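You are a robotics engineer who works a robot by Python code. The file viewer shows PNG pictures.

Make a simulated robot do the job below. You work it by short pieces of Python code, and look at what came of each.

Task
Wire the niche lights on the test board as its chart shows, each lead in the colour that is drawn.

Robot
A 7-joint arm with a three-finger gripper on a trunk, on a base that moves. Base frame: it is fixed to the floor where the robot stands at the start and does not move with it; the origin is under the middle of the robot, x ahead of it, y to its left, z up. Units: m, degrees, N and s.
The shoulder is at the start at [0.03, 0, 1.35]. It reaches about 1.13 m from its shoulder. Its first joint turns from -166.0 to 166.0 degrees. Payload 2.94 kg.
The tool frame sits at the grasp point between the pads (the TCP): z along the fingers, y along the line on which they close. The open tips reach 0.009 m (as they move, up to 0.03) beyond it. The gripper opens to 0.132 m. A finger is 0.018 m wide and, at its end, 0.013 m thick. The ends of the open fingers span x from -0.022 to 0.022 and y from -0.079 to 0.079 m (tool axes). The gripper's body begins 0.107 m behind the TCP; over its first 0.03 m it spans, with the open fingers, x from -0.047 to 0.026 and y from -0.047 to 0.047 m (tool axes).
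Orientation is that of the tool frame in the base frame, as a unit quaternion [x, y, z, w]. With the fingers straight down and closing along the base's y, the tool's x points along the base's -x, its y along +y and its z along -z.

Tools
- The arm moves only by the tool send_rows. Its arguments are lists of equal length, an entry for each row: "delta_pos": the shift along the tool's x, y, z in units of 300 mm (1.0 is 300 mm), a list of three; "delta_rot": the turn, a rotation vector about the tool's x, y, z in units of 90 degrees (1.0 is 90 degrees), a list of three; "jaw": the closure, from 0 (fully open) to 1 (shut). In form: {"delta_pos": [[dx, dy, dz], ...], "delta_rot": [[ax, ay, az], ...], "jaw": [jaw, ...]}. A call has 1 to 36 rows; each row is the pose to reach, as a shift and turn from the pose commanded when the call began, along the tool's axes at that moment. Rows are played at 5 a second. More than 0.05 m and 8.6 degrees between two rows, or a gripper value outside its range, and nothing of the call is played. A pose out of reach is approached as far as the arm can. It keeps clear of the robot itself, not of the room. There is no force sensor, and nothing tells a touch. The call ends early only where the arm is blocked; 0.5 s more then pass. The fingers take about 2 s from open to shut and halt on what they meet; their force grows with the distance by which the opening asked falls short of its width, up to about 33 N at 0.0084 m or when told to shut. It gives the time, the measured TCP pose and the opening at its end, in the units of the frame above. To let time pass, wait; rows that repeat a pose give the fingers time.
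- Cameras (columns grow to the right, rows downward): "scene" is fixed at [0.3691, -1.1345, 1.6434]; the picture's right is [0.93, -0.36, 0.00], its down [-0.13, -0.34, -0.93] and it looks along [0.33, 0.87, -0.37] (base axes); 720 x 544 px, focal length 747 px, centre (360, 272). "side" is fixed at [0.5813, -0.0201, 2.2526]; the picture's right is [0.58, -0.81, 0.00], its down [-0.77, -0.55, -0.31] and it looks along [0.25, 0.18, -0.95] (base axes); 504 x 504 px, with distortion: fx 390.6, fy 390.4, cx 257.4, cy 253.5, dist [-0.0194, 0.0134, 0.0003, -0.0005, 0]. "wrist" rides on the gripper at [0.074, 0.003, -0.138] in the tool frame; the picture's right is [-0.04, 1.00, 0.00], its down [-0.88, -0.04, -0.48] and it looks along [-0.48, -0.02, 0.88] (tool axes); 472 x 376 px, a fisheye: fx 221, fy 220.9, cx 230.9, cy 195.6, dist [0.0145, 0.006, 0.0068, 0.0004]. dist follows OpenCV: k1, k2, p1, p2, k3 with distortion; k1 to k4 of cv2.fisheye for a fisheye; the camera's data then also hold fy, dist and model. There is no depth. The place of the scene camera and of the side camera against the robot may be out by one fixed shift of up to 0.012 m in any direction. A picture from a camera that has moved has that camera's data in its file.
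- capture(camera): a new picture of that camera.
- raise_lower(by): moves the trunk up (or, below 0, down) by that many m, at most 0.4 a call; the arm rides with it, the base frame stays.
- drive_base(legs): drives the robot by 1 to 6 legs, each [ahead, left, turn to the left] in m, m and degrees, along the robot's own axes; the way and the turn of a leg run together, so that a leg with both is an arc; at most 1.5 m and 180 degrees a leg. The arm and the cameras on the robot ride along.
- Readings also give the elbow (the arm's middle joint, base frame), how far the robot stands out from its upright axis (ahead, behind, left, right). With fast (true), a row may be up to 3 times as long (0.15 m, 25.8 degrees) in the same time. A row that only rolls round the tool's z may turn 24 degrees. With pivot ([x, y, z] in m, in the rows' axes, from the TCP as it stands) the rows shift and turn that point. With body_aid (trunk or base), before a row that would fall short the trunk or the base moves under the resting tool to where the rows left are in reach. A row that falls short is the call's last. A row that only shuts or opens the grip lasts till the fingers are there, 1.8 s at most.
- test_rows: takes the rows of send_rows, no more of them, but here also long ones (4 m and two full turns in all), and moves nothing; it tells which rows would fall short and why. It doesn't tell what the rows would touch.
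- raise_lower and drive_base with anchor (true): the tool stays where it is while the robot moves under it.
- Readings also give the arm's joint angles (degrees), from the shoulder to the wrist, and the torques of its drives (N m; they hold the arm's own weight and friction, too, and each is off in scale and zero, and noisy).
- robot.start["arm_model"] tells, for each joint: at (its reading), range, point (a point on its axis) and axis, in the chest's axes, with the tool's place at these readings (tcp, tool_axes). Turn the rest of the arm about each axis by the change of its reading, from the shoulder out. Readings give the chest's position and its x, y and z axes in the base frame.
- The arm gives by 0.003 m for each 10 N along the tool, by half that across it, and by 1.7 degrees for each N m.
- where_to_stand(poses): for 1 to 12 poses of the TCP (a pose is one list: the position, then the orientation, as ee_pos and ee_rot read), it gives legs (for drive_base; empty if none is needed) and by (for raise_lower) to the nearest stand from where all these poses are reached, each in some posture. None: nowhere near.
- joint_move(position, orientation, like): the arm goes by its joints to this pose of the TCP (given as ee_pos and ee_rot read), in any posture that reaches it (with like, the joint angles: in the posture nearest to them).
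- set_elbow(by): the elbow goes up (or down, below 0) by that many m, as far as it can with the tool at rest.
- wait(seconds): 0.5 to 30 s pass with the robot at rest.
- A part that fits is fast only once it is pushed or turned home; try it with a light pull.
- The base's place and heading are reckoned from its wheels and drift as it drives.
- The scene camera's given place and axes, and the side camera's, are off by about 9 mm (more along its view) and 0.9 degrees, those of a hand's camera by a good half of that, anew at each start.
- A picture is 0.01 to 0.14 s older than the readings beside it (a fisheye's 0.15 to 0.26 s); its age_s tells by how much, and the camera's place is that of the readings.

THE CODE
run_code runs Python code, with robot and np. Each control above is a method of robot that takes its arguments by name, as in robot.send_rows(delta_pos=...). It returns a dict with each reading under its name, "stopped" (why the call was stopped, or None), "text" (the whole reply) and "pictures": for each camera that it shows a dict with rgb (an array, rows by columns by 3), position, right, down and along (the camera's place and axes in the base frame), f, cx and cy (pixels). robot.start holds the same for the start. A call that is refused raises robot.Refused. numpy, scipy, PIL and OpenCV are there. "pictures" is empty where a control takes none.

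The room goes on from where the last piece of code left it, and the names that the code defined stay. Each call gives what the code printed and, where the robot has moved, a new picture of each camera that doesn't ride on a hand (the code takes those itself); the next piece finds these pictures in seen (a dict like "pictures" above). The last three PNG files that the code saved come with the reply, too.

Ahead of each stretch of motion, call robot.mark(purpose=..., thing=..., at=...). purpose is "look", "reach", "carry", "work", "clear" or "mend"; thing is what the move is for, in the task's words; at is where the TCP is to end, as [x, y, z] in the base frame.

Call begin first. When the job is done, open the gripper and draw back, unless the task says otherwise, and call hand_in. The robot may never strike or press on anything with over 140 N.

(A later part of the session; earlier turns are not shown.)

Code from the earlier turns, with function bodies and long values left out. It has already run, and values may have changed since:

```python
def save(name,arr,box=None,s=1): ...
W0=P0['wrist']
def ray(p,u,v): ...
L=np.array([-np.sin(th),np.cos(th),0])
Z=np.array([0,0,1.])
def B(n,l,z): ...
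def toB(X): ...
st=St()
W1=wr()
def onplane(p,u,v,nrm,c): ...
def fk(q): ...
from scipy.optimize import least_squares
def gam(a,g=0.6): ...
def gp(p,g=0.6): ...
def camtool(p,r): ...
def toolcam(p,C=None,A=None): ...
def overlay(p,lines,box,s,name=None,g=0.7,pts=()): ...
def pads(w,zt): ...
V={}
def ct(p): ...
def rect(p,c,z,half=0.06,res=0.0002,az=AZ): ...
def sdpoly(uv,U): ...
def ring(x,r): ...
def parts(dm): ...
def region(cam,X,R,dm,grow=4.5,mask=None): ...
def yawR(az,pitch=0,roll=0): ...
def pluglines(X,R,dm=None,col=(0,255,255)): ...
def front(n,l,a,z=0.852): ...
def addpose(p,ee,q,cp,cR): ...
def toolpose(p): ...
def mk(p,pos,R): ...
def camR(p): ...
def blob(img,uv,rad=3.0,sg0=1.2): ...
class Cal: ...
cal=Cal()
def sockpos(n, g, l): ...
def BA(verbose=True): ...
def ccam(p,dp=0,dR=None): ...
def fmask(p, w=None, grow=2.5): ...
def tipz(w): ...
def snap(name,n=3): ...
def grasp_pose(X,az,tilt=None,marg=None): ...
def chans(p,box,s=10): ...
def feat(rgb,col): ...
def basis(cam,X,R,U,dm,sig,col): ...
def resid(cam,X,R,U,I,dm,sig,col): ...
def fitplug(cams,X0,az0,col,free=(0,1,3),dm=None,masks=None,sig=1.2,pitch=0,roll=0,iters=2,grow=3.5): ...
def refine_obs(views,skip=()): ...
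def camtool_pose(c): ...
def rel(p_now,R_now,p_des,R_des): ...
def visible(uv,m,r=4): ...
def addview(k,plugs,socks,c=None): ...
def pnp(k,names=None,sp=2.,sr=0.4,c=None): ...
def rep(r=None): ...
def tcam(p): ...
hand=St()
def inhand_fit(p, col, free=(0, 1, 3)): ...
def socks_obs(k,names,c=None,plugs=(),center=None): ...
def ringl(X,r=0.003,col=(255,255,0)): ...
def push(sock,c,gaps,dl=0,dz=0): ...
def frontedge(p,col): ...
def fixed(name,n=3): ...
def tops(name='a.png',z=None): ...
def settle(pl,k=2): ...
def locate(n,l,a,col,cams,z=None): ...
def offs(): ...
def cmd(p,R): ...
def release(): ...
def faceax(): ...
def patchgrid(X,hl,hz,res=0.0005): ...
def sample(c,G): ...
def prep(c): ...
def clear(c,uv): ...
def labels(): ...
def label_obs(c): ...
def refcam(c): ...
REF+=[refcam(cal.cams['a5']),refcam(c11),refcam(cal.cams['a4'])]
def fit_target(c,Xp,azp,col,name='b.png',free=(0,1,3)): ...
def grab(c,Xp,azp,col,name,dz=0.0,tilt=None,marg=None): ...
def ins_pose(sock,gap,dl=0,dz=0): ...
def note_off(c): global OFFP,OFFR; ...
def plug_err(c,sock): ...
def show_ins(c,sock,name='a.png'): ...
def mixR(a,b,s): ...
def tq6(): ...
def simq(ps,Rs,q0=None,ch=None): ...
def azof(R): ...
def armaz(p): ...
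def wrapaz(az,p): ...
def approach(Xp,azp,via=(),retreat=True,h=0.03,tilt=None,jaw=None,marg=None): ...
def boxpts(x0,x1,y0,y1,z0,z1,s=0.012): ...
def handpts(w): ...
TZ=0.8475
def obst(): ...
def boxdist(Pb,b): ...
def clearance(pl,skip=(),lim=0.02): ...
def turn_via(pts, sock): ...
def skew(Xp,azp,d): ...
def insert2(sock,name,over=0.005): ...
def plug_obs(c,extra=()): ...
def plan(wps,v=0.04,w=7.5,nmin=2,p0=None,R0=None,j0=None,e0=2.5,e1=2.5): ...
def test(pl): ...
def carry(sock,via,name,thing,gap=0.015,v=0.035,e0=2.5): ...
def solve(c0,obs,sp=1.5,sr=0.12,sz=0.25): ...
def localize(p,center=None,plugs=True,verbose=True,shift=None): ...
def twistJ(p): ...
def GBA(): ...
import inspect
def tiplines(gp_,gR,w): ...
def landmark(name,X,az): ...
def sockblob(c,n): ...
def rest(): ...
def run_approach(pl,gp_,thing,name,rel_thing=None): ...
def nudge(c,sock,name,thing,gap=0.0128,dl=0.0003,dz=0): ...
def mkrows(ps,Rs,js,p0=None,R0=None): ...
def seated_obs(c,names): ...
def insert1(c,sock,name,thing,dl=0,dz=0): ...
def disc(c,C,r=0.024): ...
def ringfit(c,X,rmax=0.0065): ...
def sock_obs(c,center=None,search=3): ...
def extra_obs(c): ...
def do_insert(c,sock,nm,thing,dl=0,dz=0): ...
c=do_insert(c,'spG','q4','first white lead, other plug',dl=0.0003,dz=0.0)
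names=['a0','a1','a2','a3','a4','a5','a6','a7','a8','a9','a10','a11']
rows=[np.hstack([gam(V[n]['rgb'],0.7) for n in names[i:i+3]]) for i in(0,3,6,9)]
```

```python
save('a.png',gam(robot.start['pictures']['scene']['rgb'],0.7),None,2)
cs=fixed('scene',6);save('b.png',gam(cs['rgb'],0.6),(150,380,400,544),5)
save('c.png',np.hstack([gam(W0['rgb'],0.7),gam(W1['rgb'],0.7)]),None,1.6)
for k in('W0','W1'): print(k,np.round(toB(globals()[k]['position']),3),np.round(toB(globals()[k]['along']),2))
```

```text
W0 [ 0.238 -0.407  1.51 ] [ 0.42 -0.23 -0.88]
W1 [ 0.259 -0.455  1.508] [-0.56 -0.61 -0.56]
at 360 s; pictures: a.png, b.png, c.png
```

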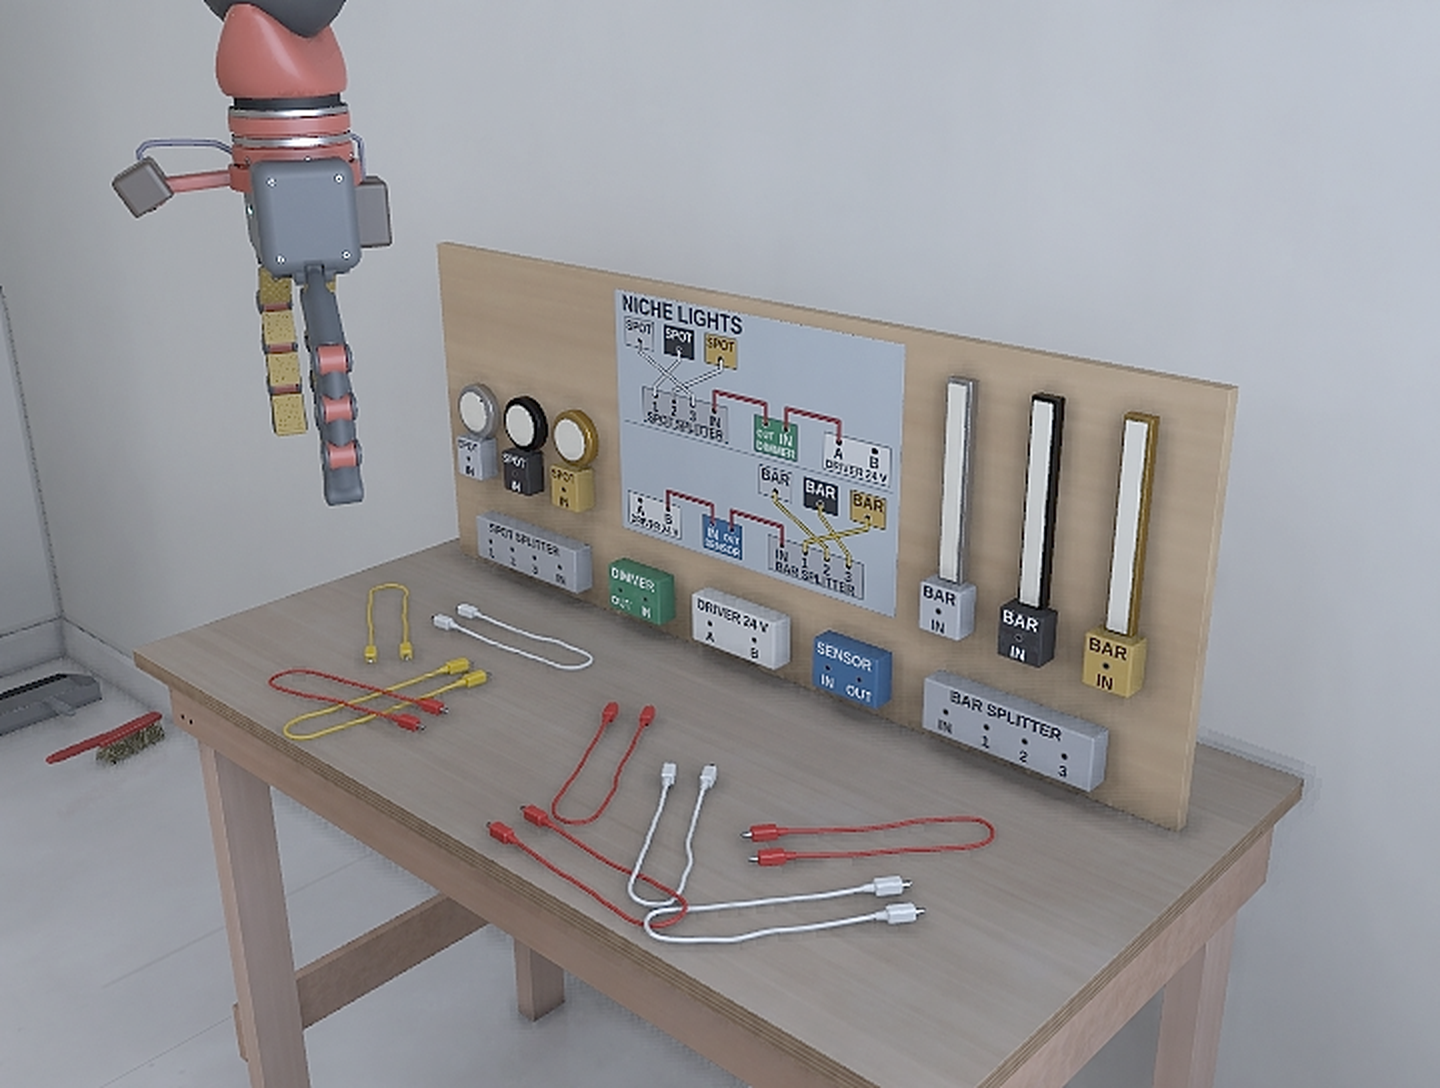

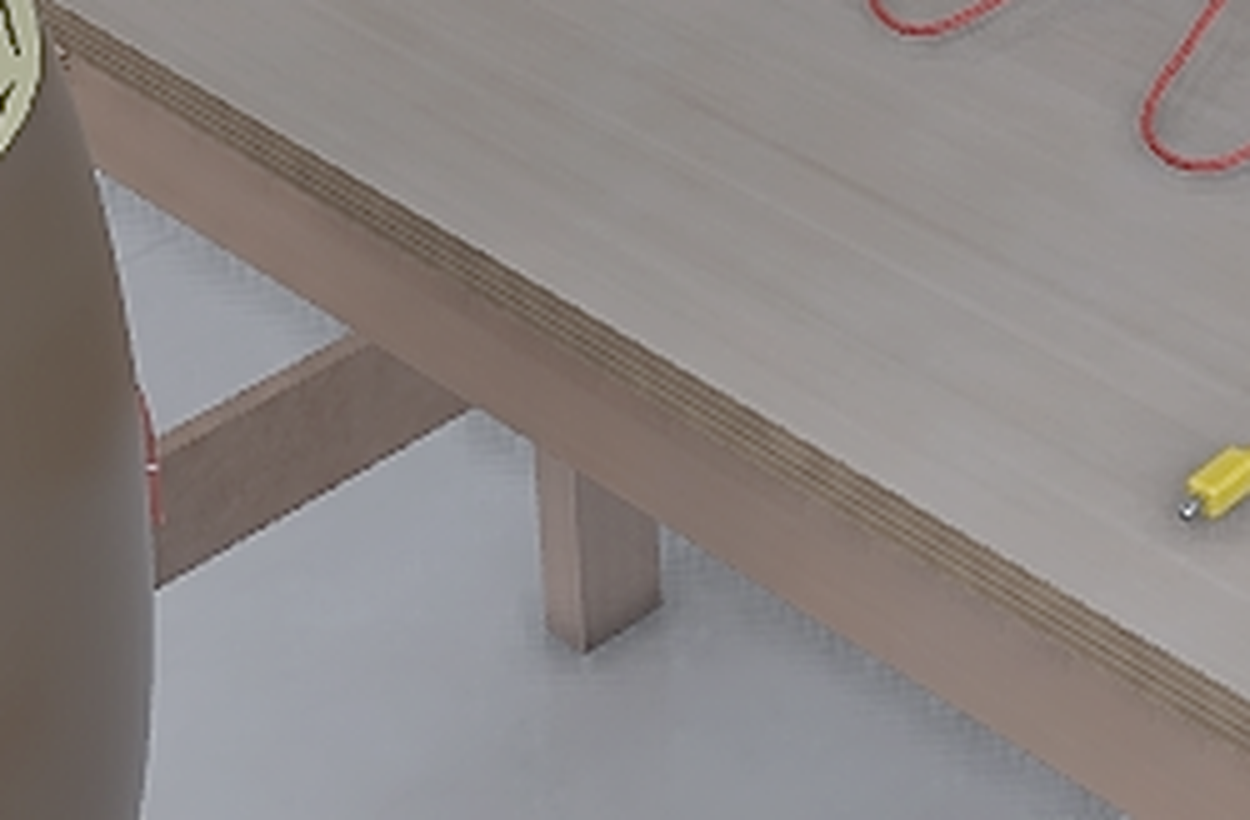

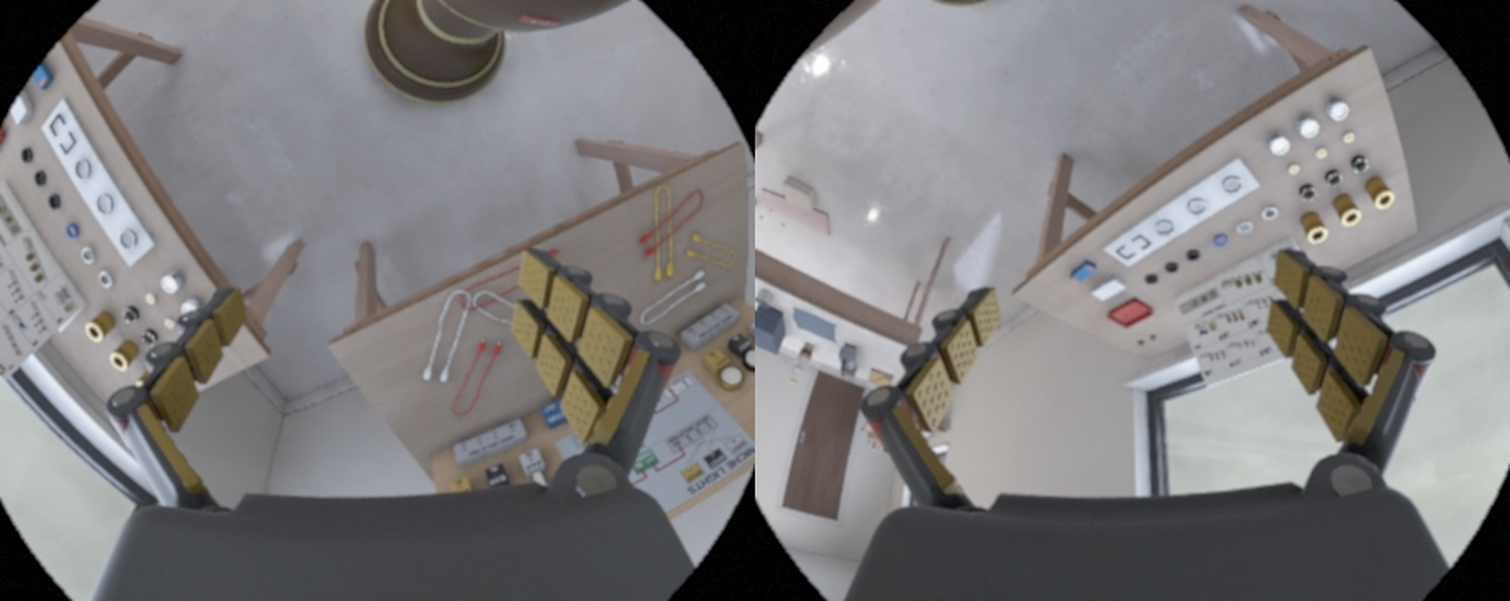

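```python
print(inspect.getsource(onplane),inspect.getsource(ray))
for uv in[(259.1,505.5),(266.7,510.3),(281.9,500.1)]: print('foot',np.round(toB(onplane(cs,*uv,Z,0)),3))
for l_ in(.44,.46):
    for uv in[(180.9,497.1),(244.5,460.9),(181.5,471),(223,448.5)]: print('stretcher',l_,np.round(toB(onplane(cs,*uv,L,l_)),3))
S0=dict(cal.cams['S']);S0['rgb']=robot.start['pictures']['scene']['rgb'];D0=dict(cal.cams['D']);D0['rgb']=robot.start['pictures']['side']['rgb']
cd=fixed('side',6)
save('a.png',gam(D0['rgb'],0.6),(70,405,260,504),7)
save('b.png',gam(cd['rgb'],0.6),(90,365,280,504),7)
save('c.png',np.hstack([gam(W0['rgb'],0.6)[:80,215:405],gam(V['j3']['rgb'],0.6)[:80,35:225]]),None,4)
```

```text
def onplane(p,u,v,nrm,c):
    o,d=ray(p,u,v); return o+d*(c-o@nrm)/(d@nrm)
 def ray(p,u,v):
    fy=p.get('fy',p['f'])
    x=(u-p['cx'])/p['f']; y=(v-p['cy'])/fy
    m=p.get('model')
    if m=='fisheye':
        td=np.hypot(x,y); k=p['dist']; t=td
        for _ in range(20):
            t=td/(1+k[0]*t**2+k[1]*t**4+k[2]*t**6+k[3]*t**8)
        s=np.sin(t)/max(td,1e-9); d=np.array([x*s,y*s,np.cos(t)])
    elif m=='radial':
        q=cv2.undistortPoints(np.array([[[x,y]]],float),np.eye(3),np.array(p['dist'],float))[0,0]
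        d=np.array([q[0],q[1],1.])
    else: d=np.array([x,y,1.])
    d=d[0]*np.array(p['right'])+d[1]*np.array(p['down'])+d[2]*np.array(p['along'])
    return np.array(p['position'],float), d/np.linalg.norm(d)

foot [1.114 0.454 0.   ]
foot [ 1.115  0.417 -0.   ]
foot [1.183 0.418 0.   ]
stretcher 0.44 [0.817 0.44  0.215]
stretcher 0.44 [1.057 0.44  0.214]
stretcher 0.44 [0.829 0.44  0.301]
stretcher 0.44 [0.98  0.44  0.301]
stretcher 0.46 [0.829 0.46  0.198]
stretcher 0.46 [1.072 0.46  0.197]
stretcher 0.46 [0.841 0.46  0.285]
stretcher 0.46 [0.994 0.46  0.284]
at 360 s; pictures: a.png, b.png, c.png
```

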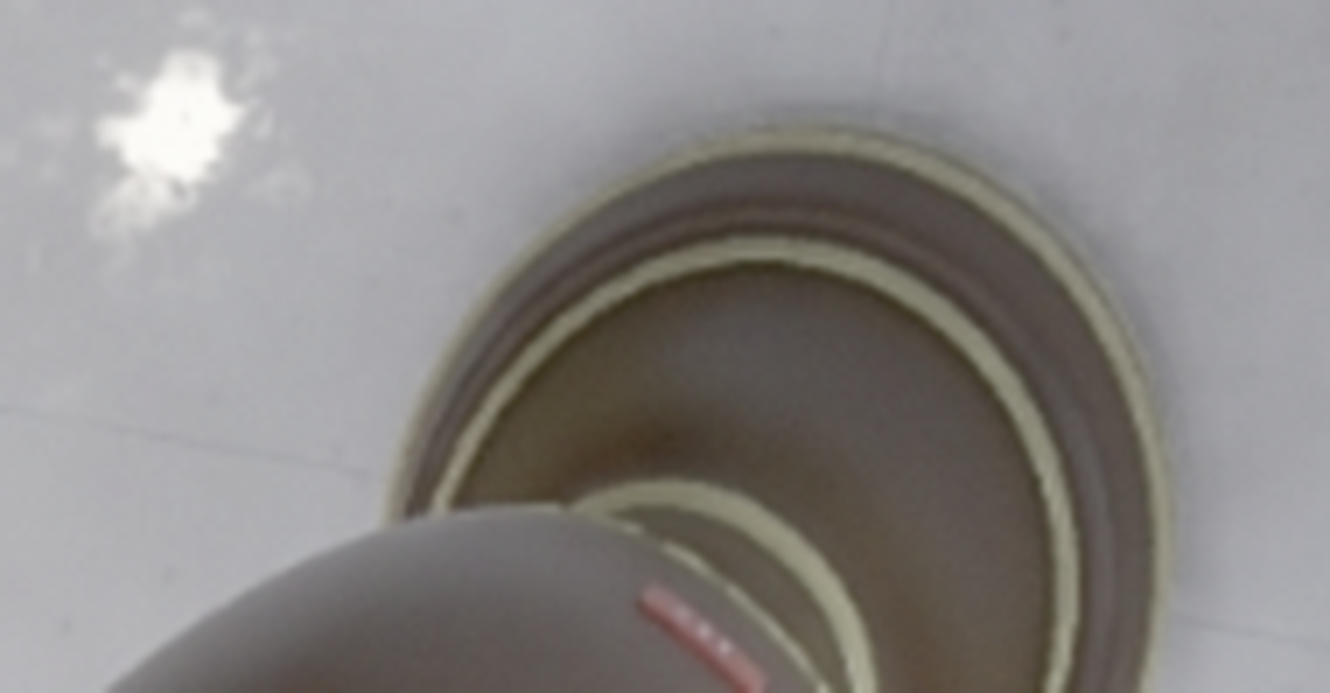

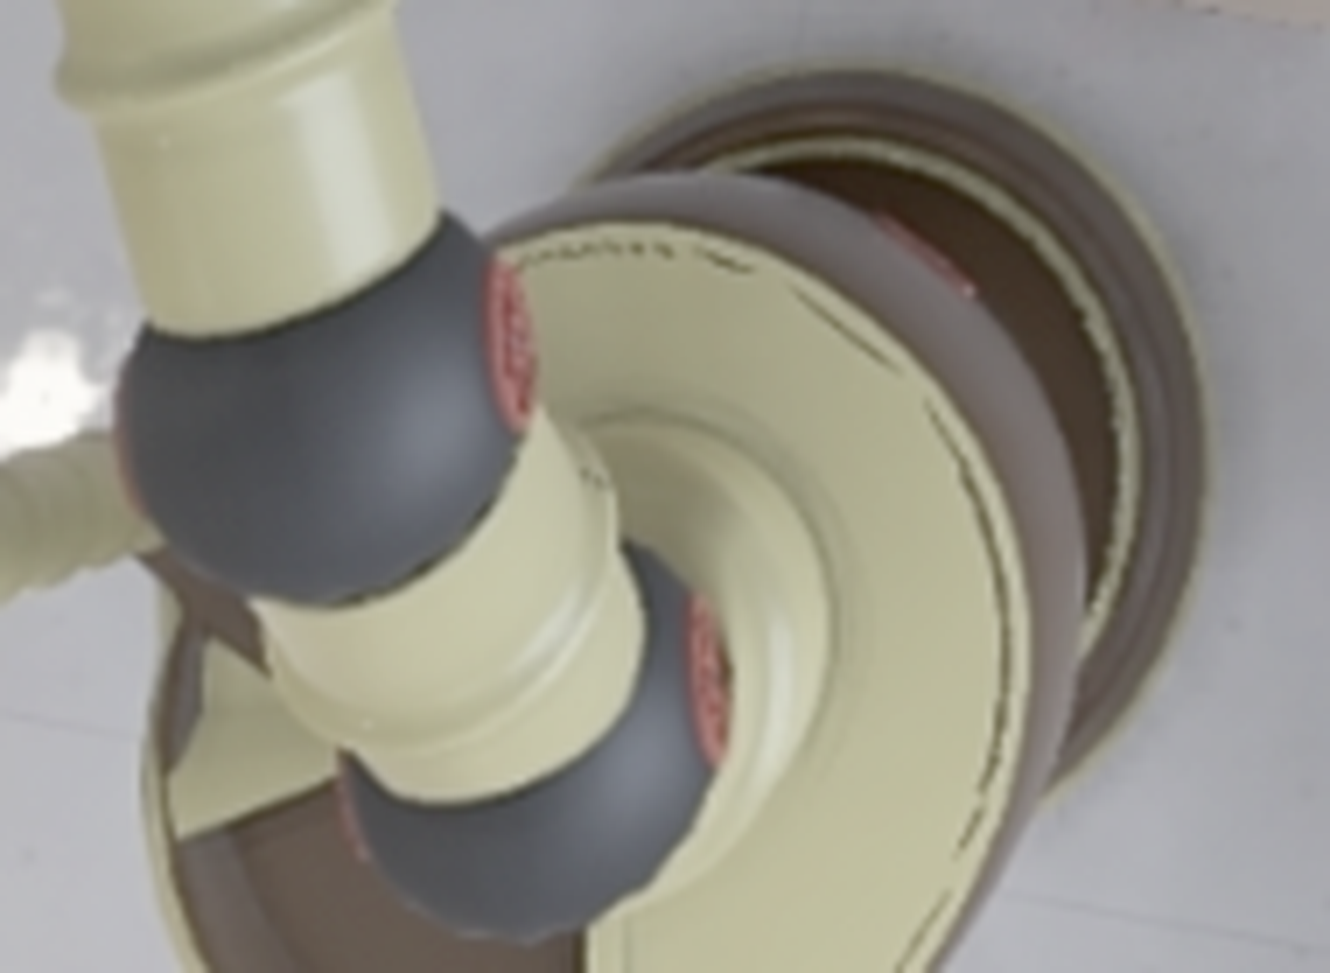

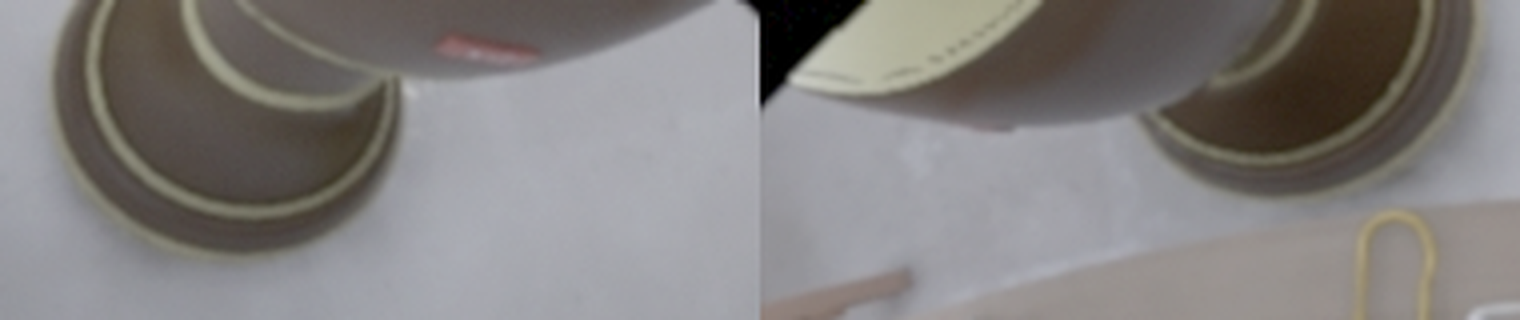

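```python
def ringrz(obs):
    def f(x):
        out=[]
        for cam,ctr,pts in obs:
            for u,v in pts:
                X=onplane(cam,u,v,Z,x[1]);out.append(np.linalg.norm(X[:2]-ctr)-x[0])
        return np.array(out)
    s=least_squares(f,[.2,.1]);return np.round(s.x,3),np.round(s.fun,3)
A=lambda pts:[(70+x/7-.5,405+y/7-.5) for x,y in pts]
Bb=lambda pts:[(90+x/7-.5,365+y/7-.5) for x,y in pts]
Cw=lambda pts:[(215+x/4-.5,y/4-.5) for x,y in pts]
Cj=lambda pts:[(35+(x-760)/4-.5,y/4-.5) for x,y in pts]
b0=np.array([0.,0.]);b1=np.array([.2773,.0344]);cj=ccam(V['j3'])
print('outer',ringrz([(D0,b0,A([(402,490),(550,232),(810,140),(1040,235),(1160,480),(1150,680)])),(W0,b0,Cw([(55,80),(100,200),(240,258),(370,180)])),(cj,b1,Cj([(1160,140),(1280,196),(1430,120),(1480,20)]))]))
print('second',ringrz([(D0,b0,A([(440,500),(560,335),(770,248),(960,330),(1065,560),(1060,680)])),(W0,b0,Cw([(93,60),(140,170),(250,212),(360,160),(388,100)])),(cj,b1,Cj([(1165,118),(1265,160),(1380,115),(1425,20)]))]))
print('third',ringrz([(D0,b0,A([(580,512),(680,492),(790,550),(858,680)])),(W0,b0,Cw([(187,5),(220,70),(310,104),(380,82)])),(cj,b1,Cj([(1220,84),(1280,55),(1310,5)]))]))
print('fourth',ringrz([(D0,b0,A([(540,508),(680,555),(760,620),(825,688)])),(W0,b0,Cw([(240,3),(290,40),(360,70)]))]))
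print('top',ringrz([(cd,b1,Bb([(500,250),(640,222),(850,310),(990,480),(1030,680),(990,880),(148,720),(175,930)])),(cj,b1,Cj([(790,78),(880,92),(980,58),(1040,8)]))]))
# outline: distance of grazing rays from the axis
def graze(cam,ctr,pts):
    for u,v in pts:
        o,d=ray(cam,u,v);t=-((o[:2]-ctr)@d[:2])/(d[:2]@d[:2]);X=o+t*d;print(np.round([np.linalg.norm(X[:2]-ctr),X[2]],3),end=' ')
    print()
graze(cs,b1,[(150+x/5-.5,380+y/5-.5) for x,y in[(45,40),(75,110),(105,210),(135,370),(155,590),(152,720),(142,810)]])
p=V['m1'];save('a.png',np.hstack([gam(V[n]['rgb'],0.55) for n in('m1','h1')]),None,1.6)
save('b.png',np.hstack([gam(V[n]['rgb'],0.55) for n in('i1','n1')]),None,1.6)
```

```text
outer (array([0.264, 0.084]), array([ 0.006,  0.013,  0.011,  0.01 ,  0.005,  0.004, -0.006, -0.008, -0.007, -0.009, -0.003, -0.007, -0.014,  0.005]))
second (array([0.209, 0.21 ]), array([ 0.006,  0.004,  0.01 ,  0.006,  0.001,  0.001, -0.005, -0.007, -0.008, -0.006,  0.006, -0.008, -0.003,  0.005, -0.001]))
third (array([0.123, 0.485]), array([ 0.002,  0.002, -0.004, -0.006, -0.013, -0.016, -0.012,  0.005,  0.013,  0.018,  0.011]))
fourth (array([0.079, 0.383]), array([ 0.058, -0.006, -0.024,  0.001, -0.02 , -0.05 ,  0.041]))
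top (array([0.18 , 0.995]), array([ 0.004,  0.007, -0.001, -0.002, -0.006, -0.01 ,  0.005,  0.003, -0.004, -0.   ,  0.003,  0.001]))
[0.183 0.998] [0.19 0.97] [0.196 0.93 ] [0.2   0.865] [0.198 0.772] [0.191 0.715] [0.184 0.675]
at 360 s; pictures: a.png, b.png
```

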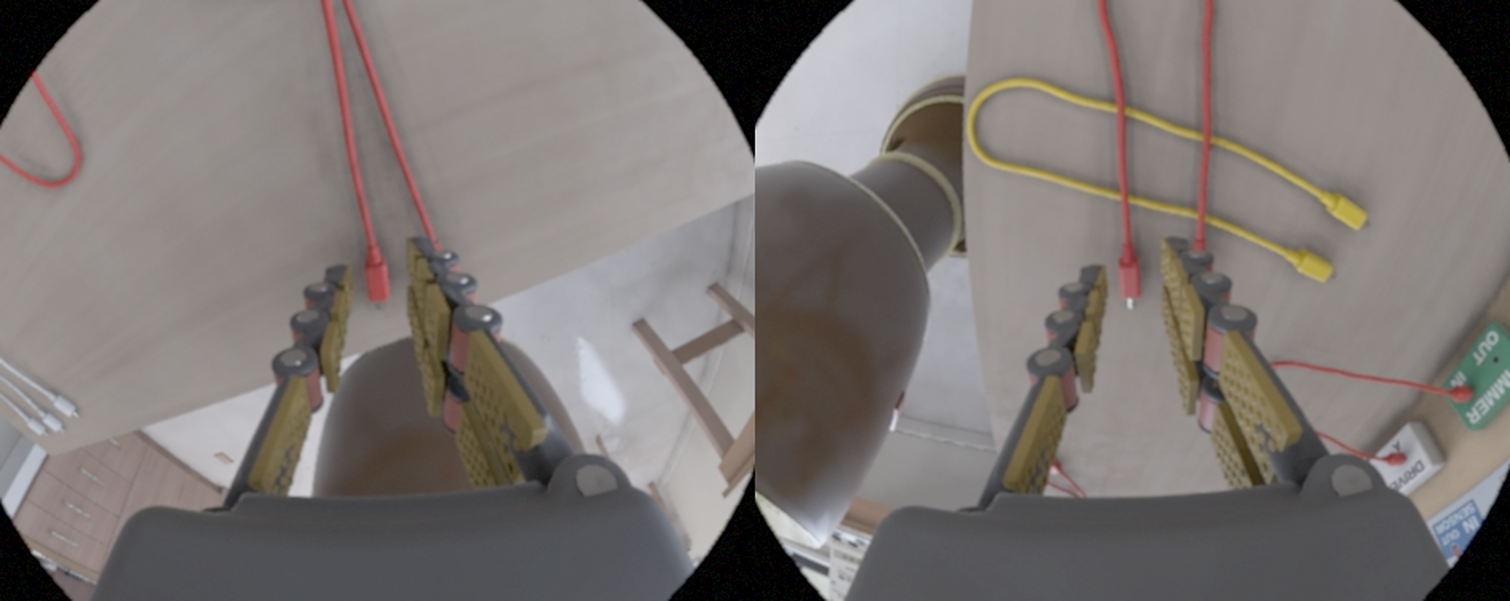

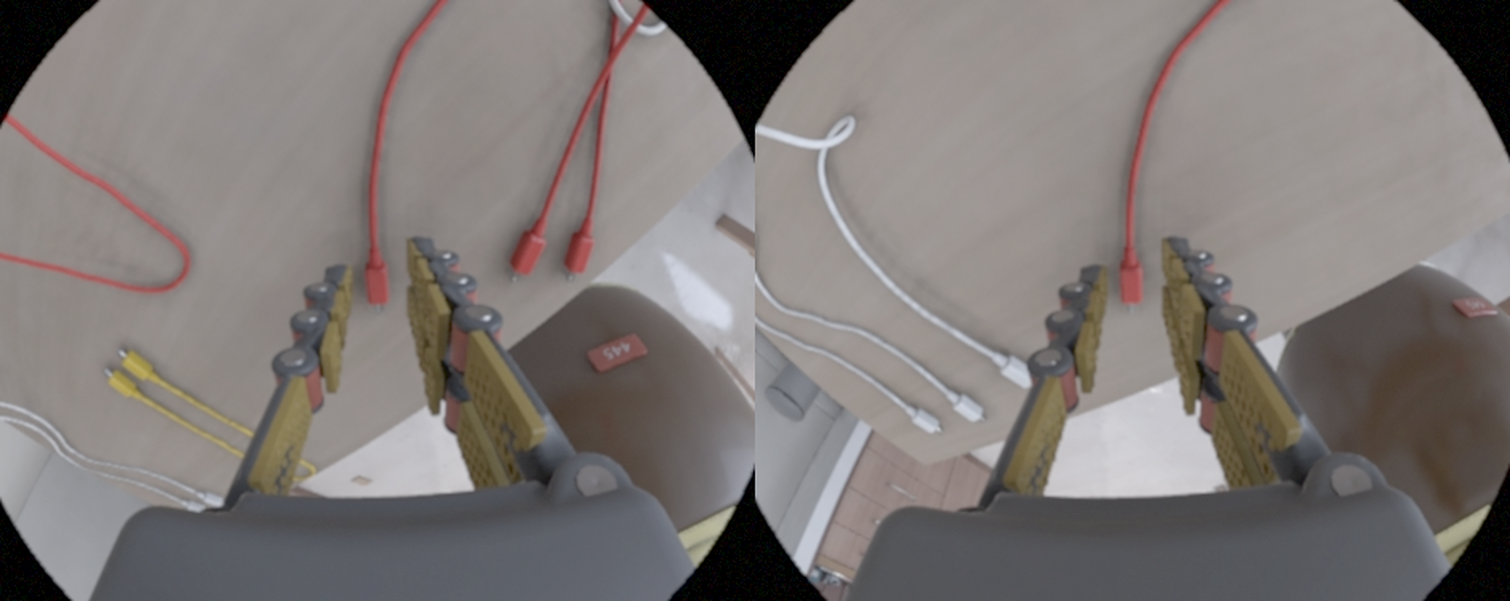

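```python
def jpts(r):
    ch=np.array(r['chest position']);Ax=np.array(r['chest axes']).T;t,R,P=fk(np.array(r['joint angles']));return (Ax@P.T).T+ch,Ax@t+ch
def circ(cam,X,rad,n=48):
    d=X-cam['position'];d/=np.linalg.norm(d);a=np.cross(d,Z);a/=np.linalg.norm(a);b=np.cross(d,a)
    return np.array([X+rad*(a*np.cos(t)+b*np.sin(t)) for t in np.linspace(0,2*np.pi,n)])
JP,tt=jpts(st.last);print(np.round(toB(JP),3),toB(tt))
def armlines(cam,JP):
    ln=[(JP[1:],(255,0,0))]
    for X,rad in[(JP[1],.07),(JP[2],.066),(JP[3],.06),(JP[4],.05),((JP[4]+JP[5])/2,.045),(JP[5],.042)]: ln.append((circ(cam,X,rad),(0,255,255)))
    return ln
overlay(cs,armlines(cs,JP),(0,30,320,340),3,'a.png');overlay(cd,armlines(cd,JP),(50,160,230,504),4,'b.png')
```

```text
[[ 0.294 -0.099  1.018]
 [ 0.295 -0.099  1.196]
 [ 0.411 -0.05   1.381]
 [ 0.602  0.031  1.475]
 [ 0.727  0.083  1.446]
 [ 0.952  0.176  1.306]
 [ 0.962  0.176  1.237]] [0.9902 0.1772 1.041 ]
at 360 s; pictures: a.png, b.png
```

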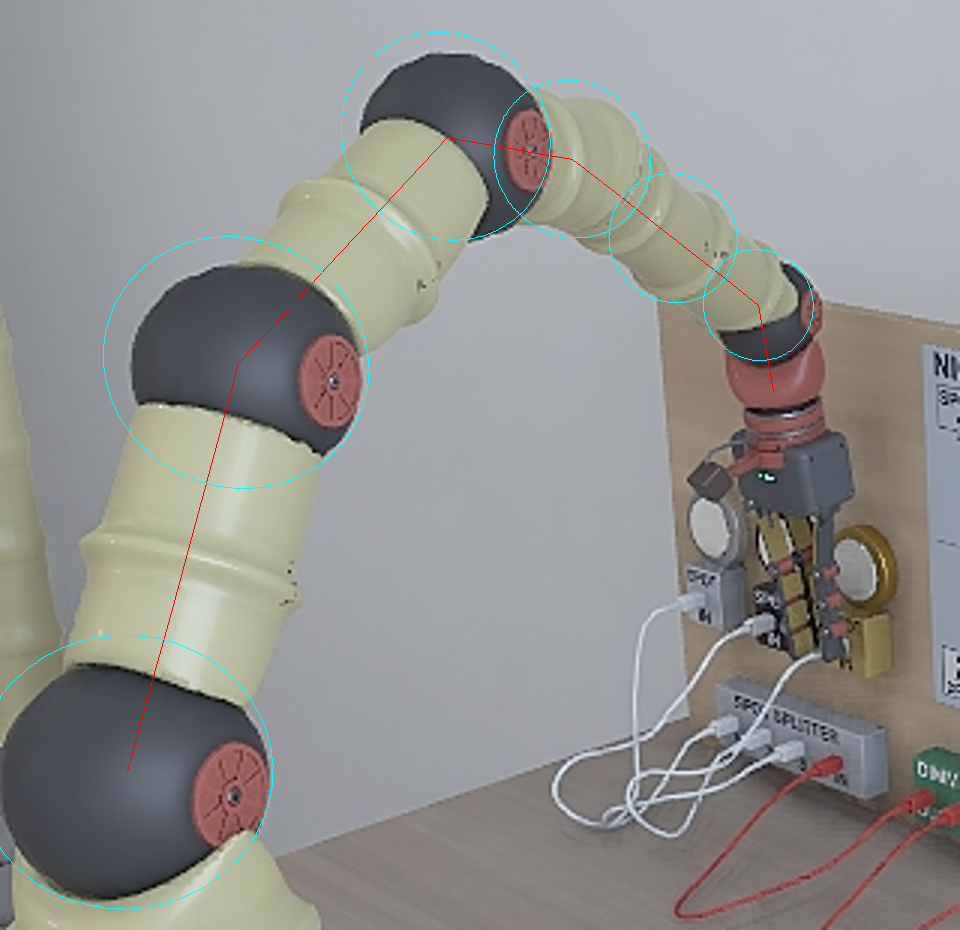

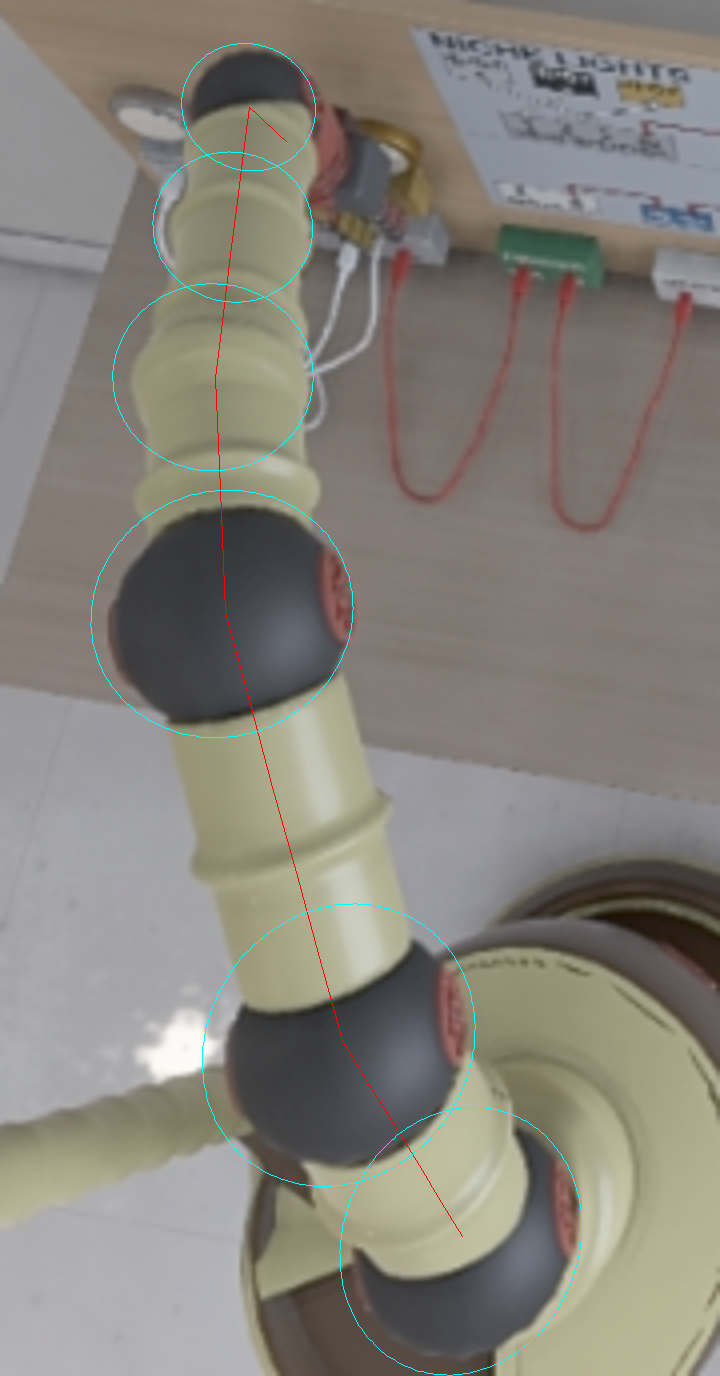

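```python
def ll_(n,z,l0,l1): return np.array([B(n+0.003*l,l,z) for l in np.linspace(l0,l1,30)])
ln=[(ll_(1.25,0,.45,1.8),(0,255,255)),(ll_(1.25,0,-1.3,-.7),(0,255,255))]
im1=overlay(cd,ln,(0,195,90,245),12,None,g=0.7);im2=overlay(cd,ln,(385,255,504,305),9,None,g=0.7)
save('a.png',np.vstack([np.array(im1)[:,:1071],np.array(im2)]))
cp=[r for r in REF if r['rgb'] is V['o3']['rgb']][0]
overlay(cp,ln,(305,100,425,160),10,'b.png',g=0.7)
overlay(S0,[(ll_(1.25,0,1.2,2.8),(0,255,255))],(0,280,120,400),9,'c.png',g=0.7)
```

```text
at 360 s; pictures: a.png, b.png, c.png
```

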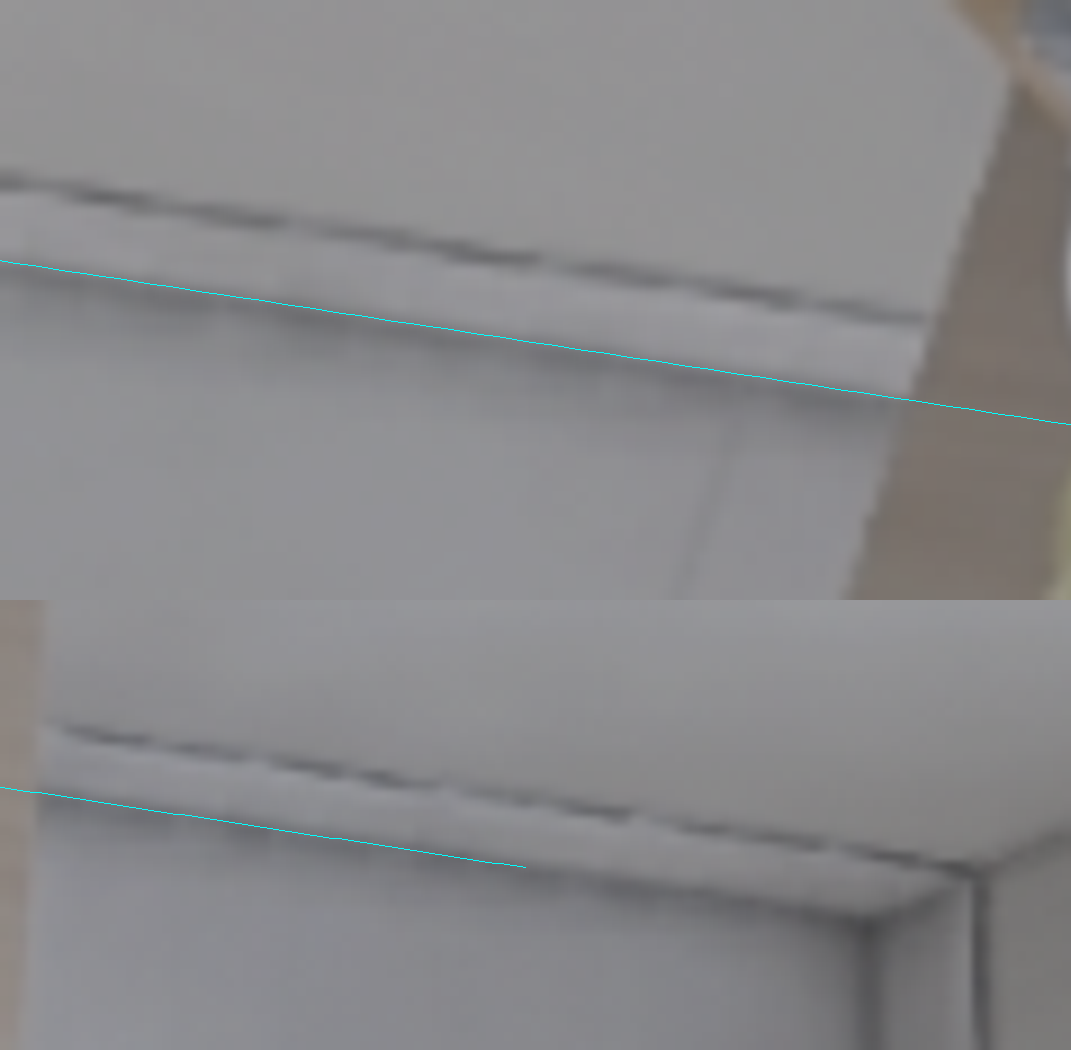

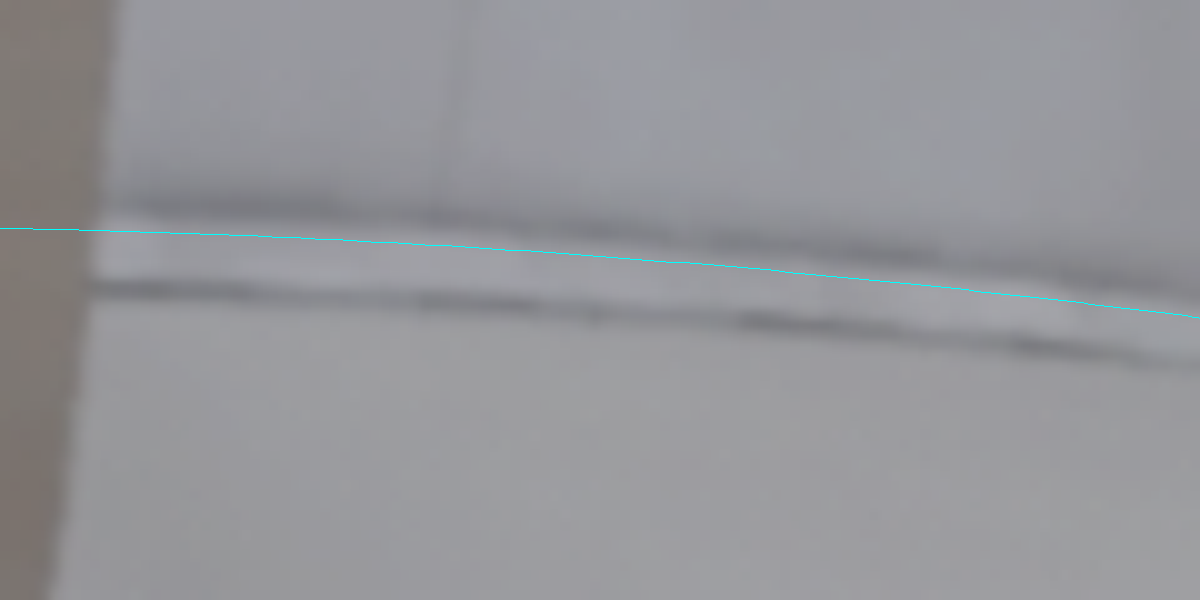

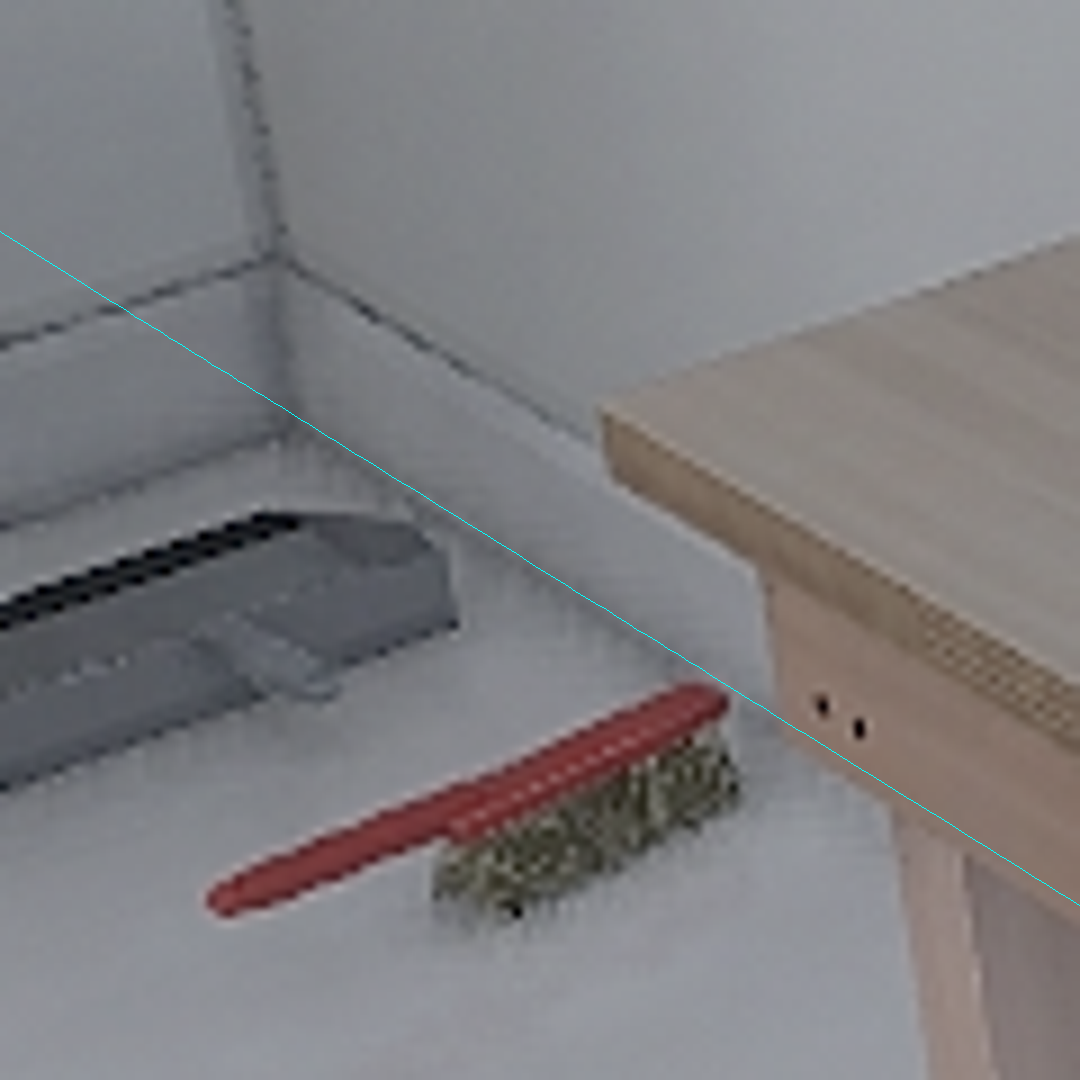

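```python
def lineNZ(obs):
    def f(x):
        out=[]
        for cam,u,v in obs:
            o,d=ray(cam,u,v);o=toB(o);d=toB(d);o2=np.array([o[0]-0.003*o[1],o[2]]);d2=np.array([d[0]-0.003*d[1],d[2]]);d2/=np.linalg.norm(d2);out.append((x-o2)[0]*d2[1]-(x-o2)[1]*d2[0])
        return np.array(out)
    s=least_squares(f,[1.2,.5]);return np.round(s.x,4),np.round(s.fun,4)
print('skirting top',lineNZ([(cd,5/12-.5,195+180/12-.5),(cd,900/12-.5,195+318/12-.5),(cd,385+100/9-.5,255+137/9-.5),(cp,305+10-.5,100+29-.5),(cp,305+110-.5,100+35.2-.5),(S0,280/9-.5,280+258/9-.5),(S0,580/9-.5,280+435/9-.5)]))
w3,w2=ccam(V['W3']),ccam(V['W2'])
def box_lines(n0,n1,z0,z1,l0,l1):
    return [(ll_(n,z,l0,l1),(0,255,255)) for n in(n0,n1) for z in(z0,z1)]
ln=box_lines(1.055,1.073,TZ,1.288,-.66,.44)+[(ll_(1.237,TZ,-.71,.485),(255,0,255)),(ll_(1.262,TZ,-.71,.485),(255,0,0))]
ln+=[(np.array([B(1.073,l,TZ),B(1.213,l,TZ),B(1.073,l,1.11)]),(0,255,0)) for l in(.333,-.555)]
overlay(w3,ln,(40,0,220,330),4,'a.png');overlay(w2,ln,(40,0,220,330),4,'b.png')
overlay(cs,ln[:4],(200,100,640,220),3,'c.png')
```

```text
skirting top (array([1.2573, 0.0961]), array([ 0.0034,  0.0025,  0.0043, -0.0042, -0.0059, -0.0003,  0.0001]))
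at 360 s; pictures: a.png, b.png, c.png
```

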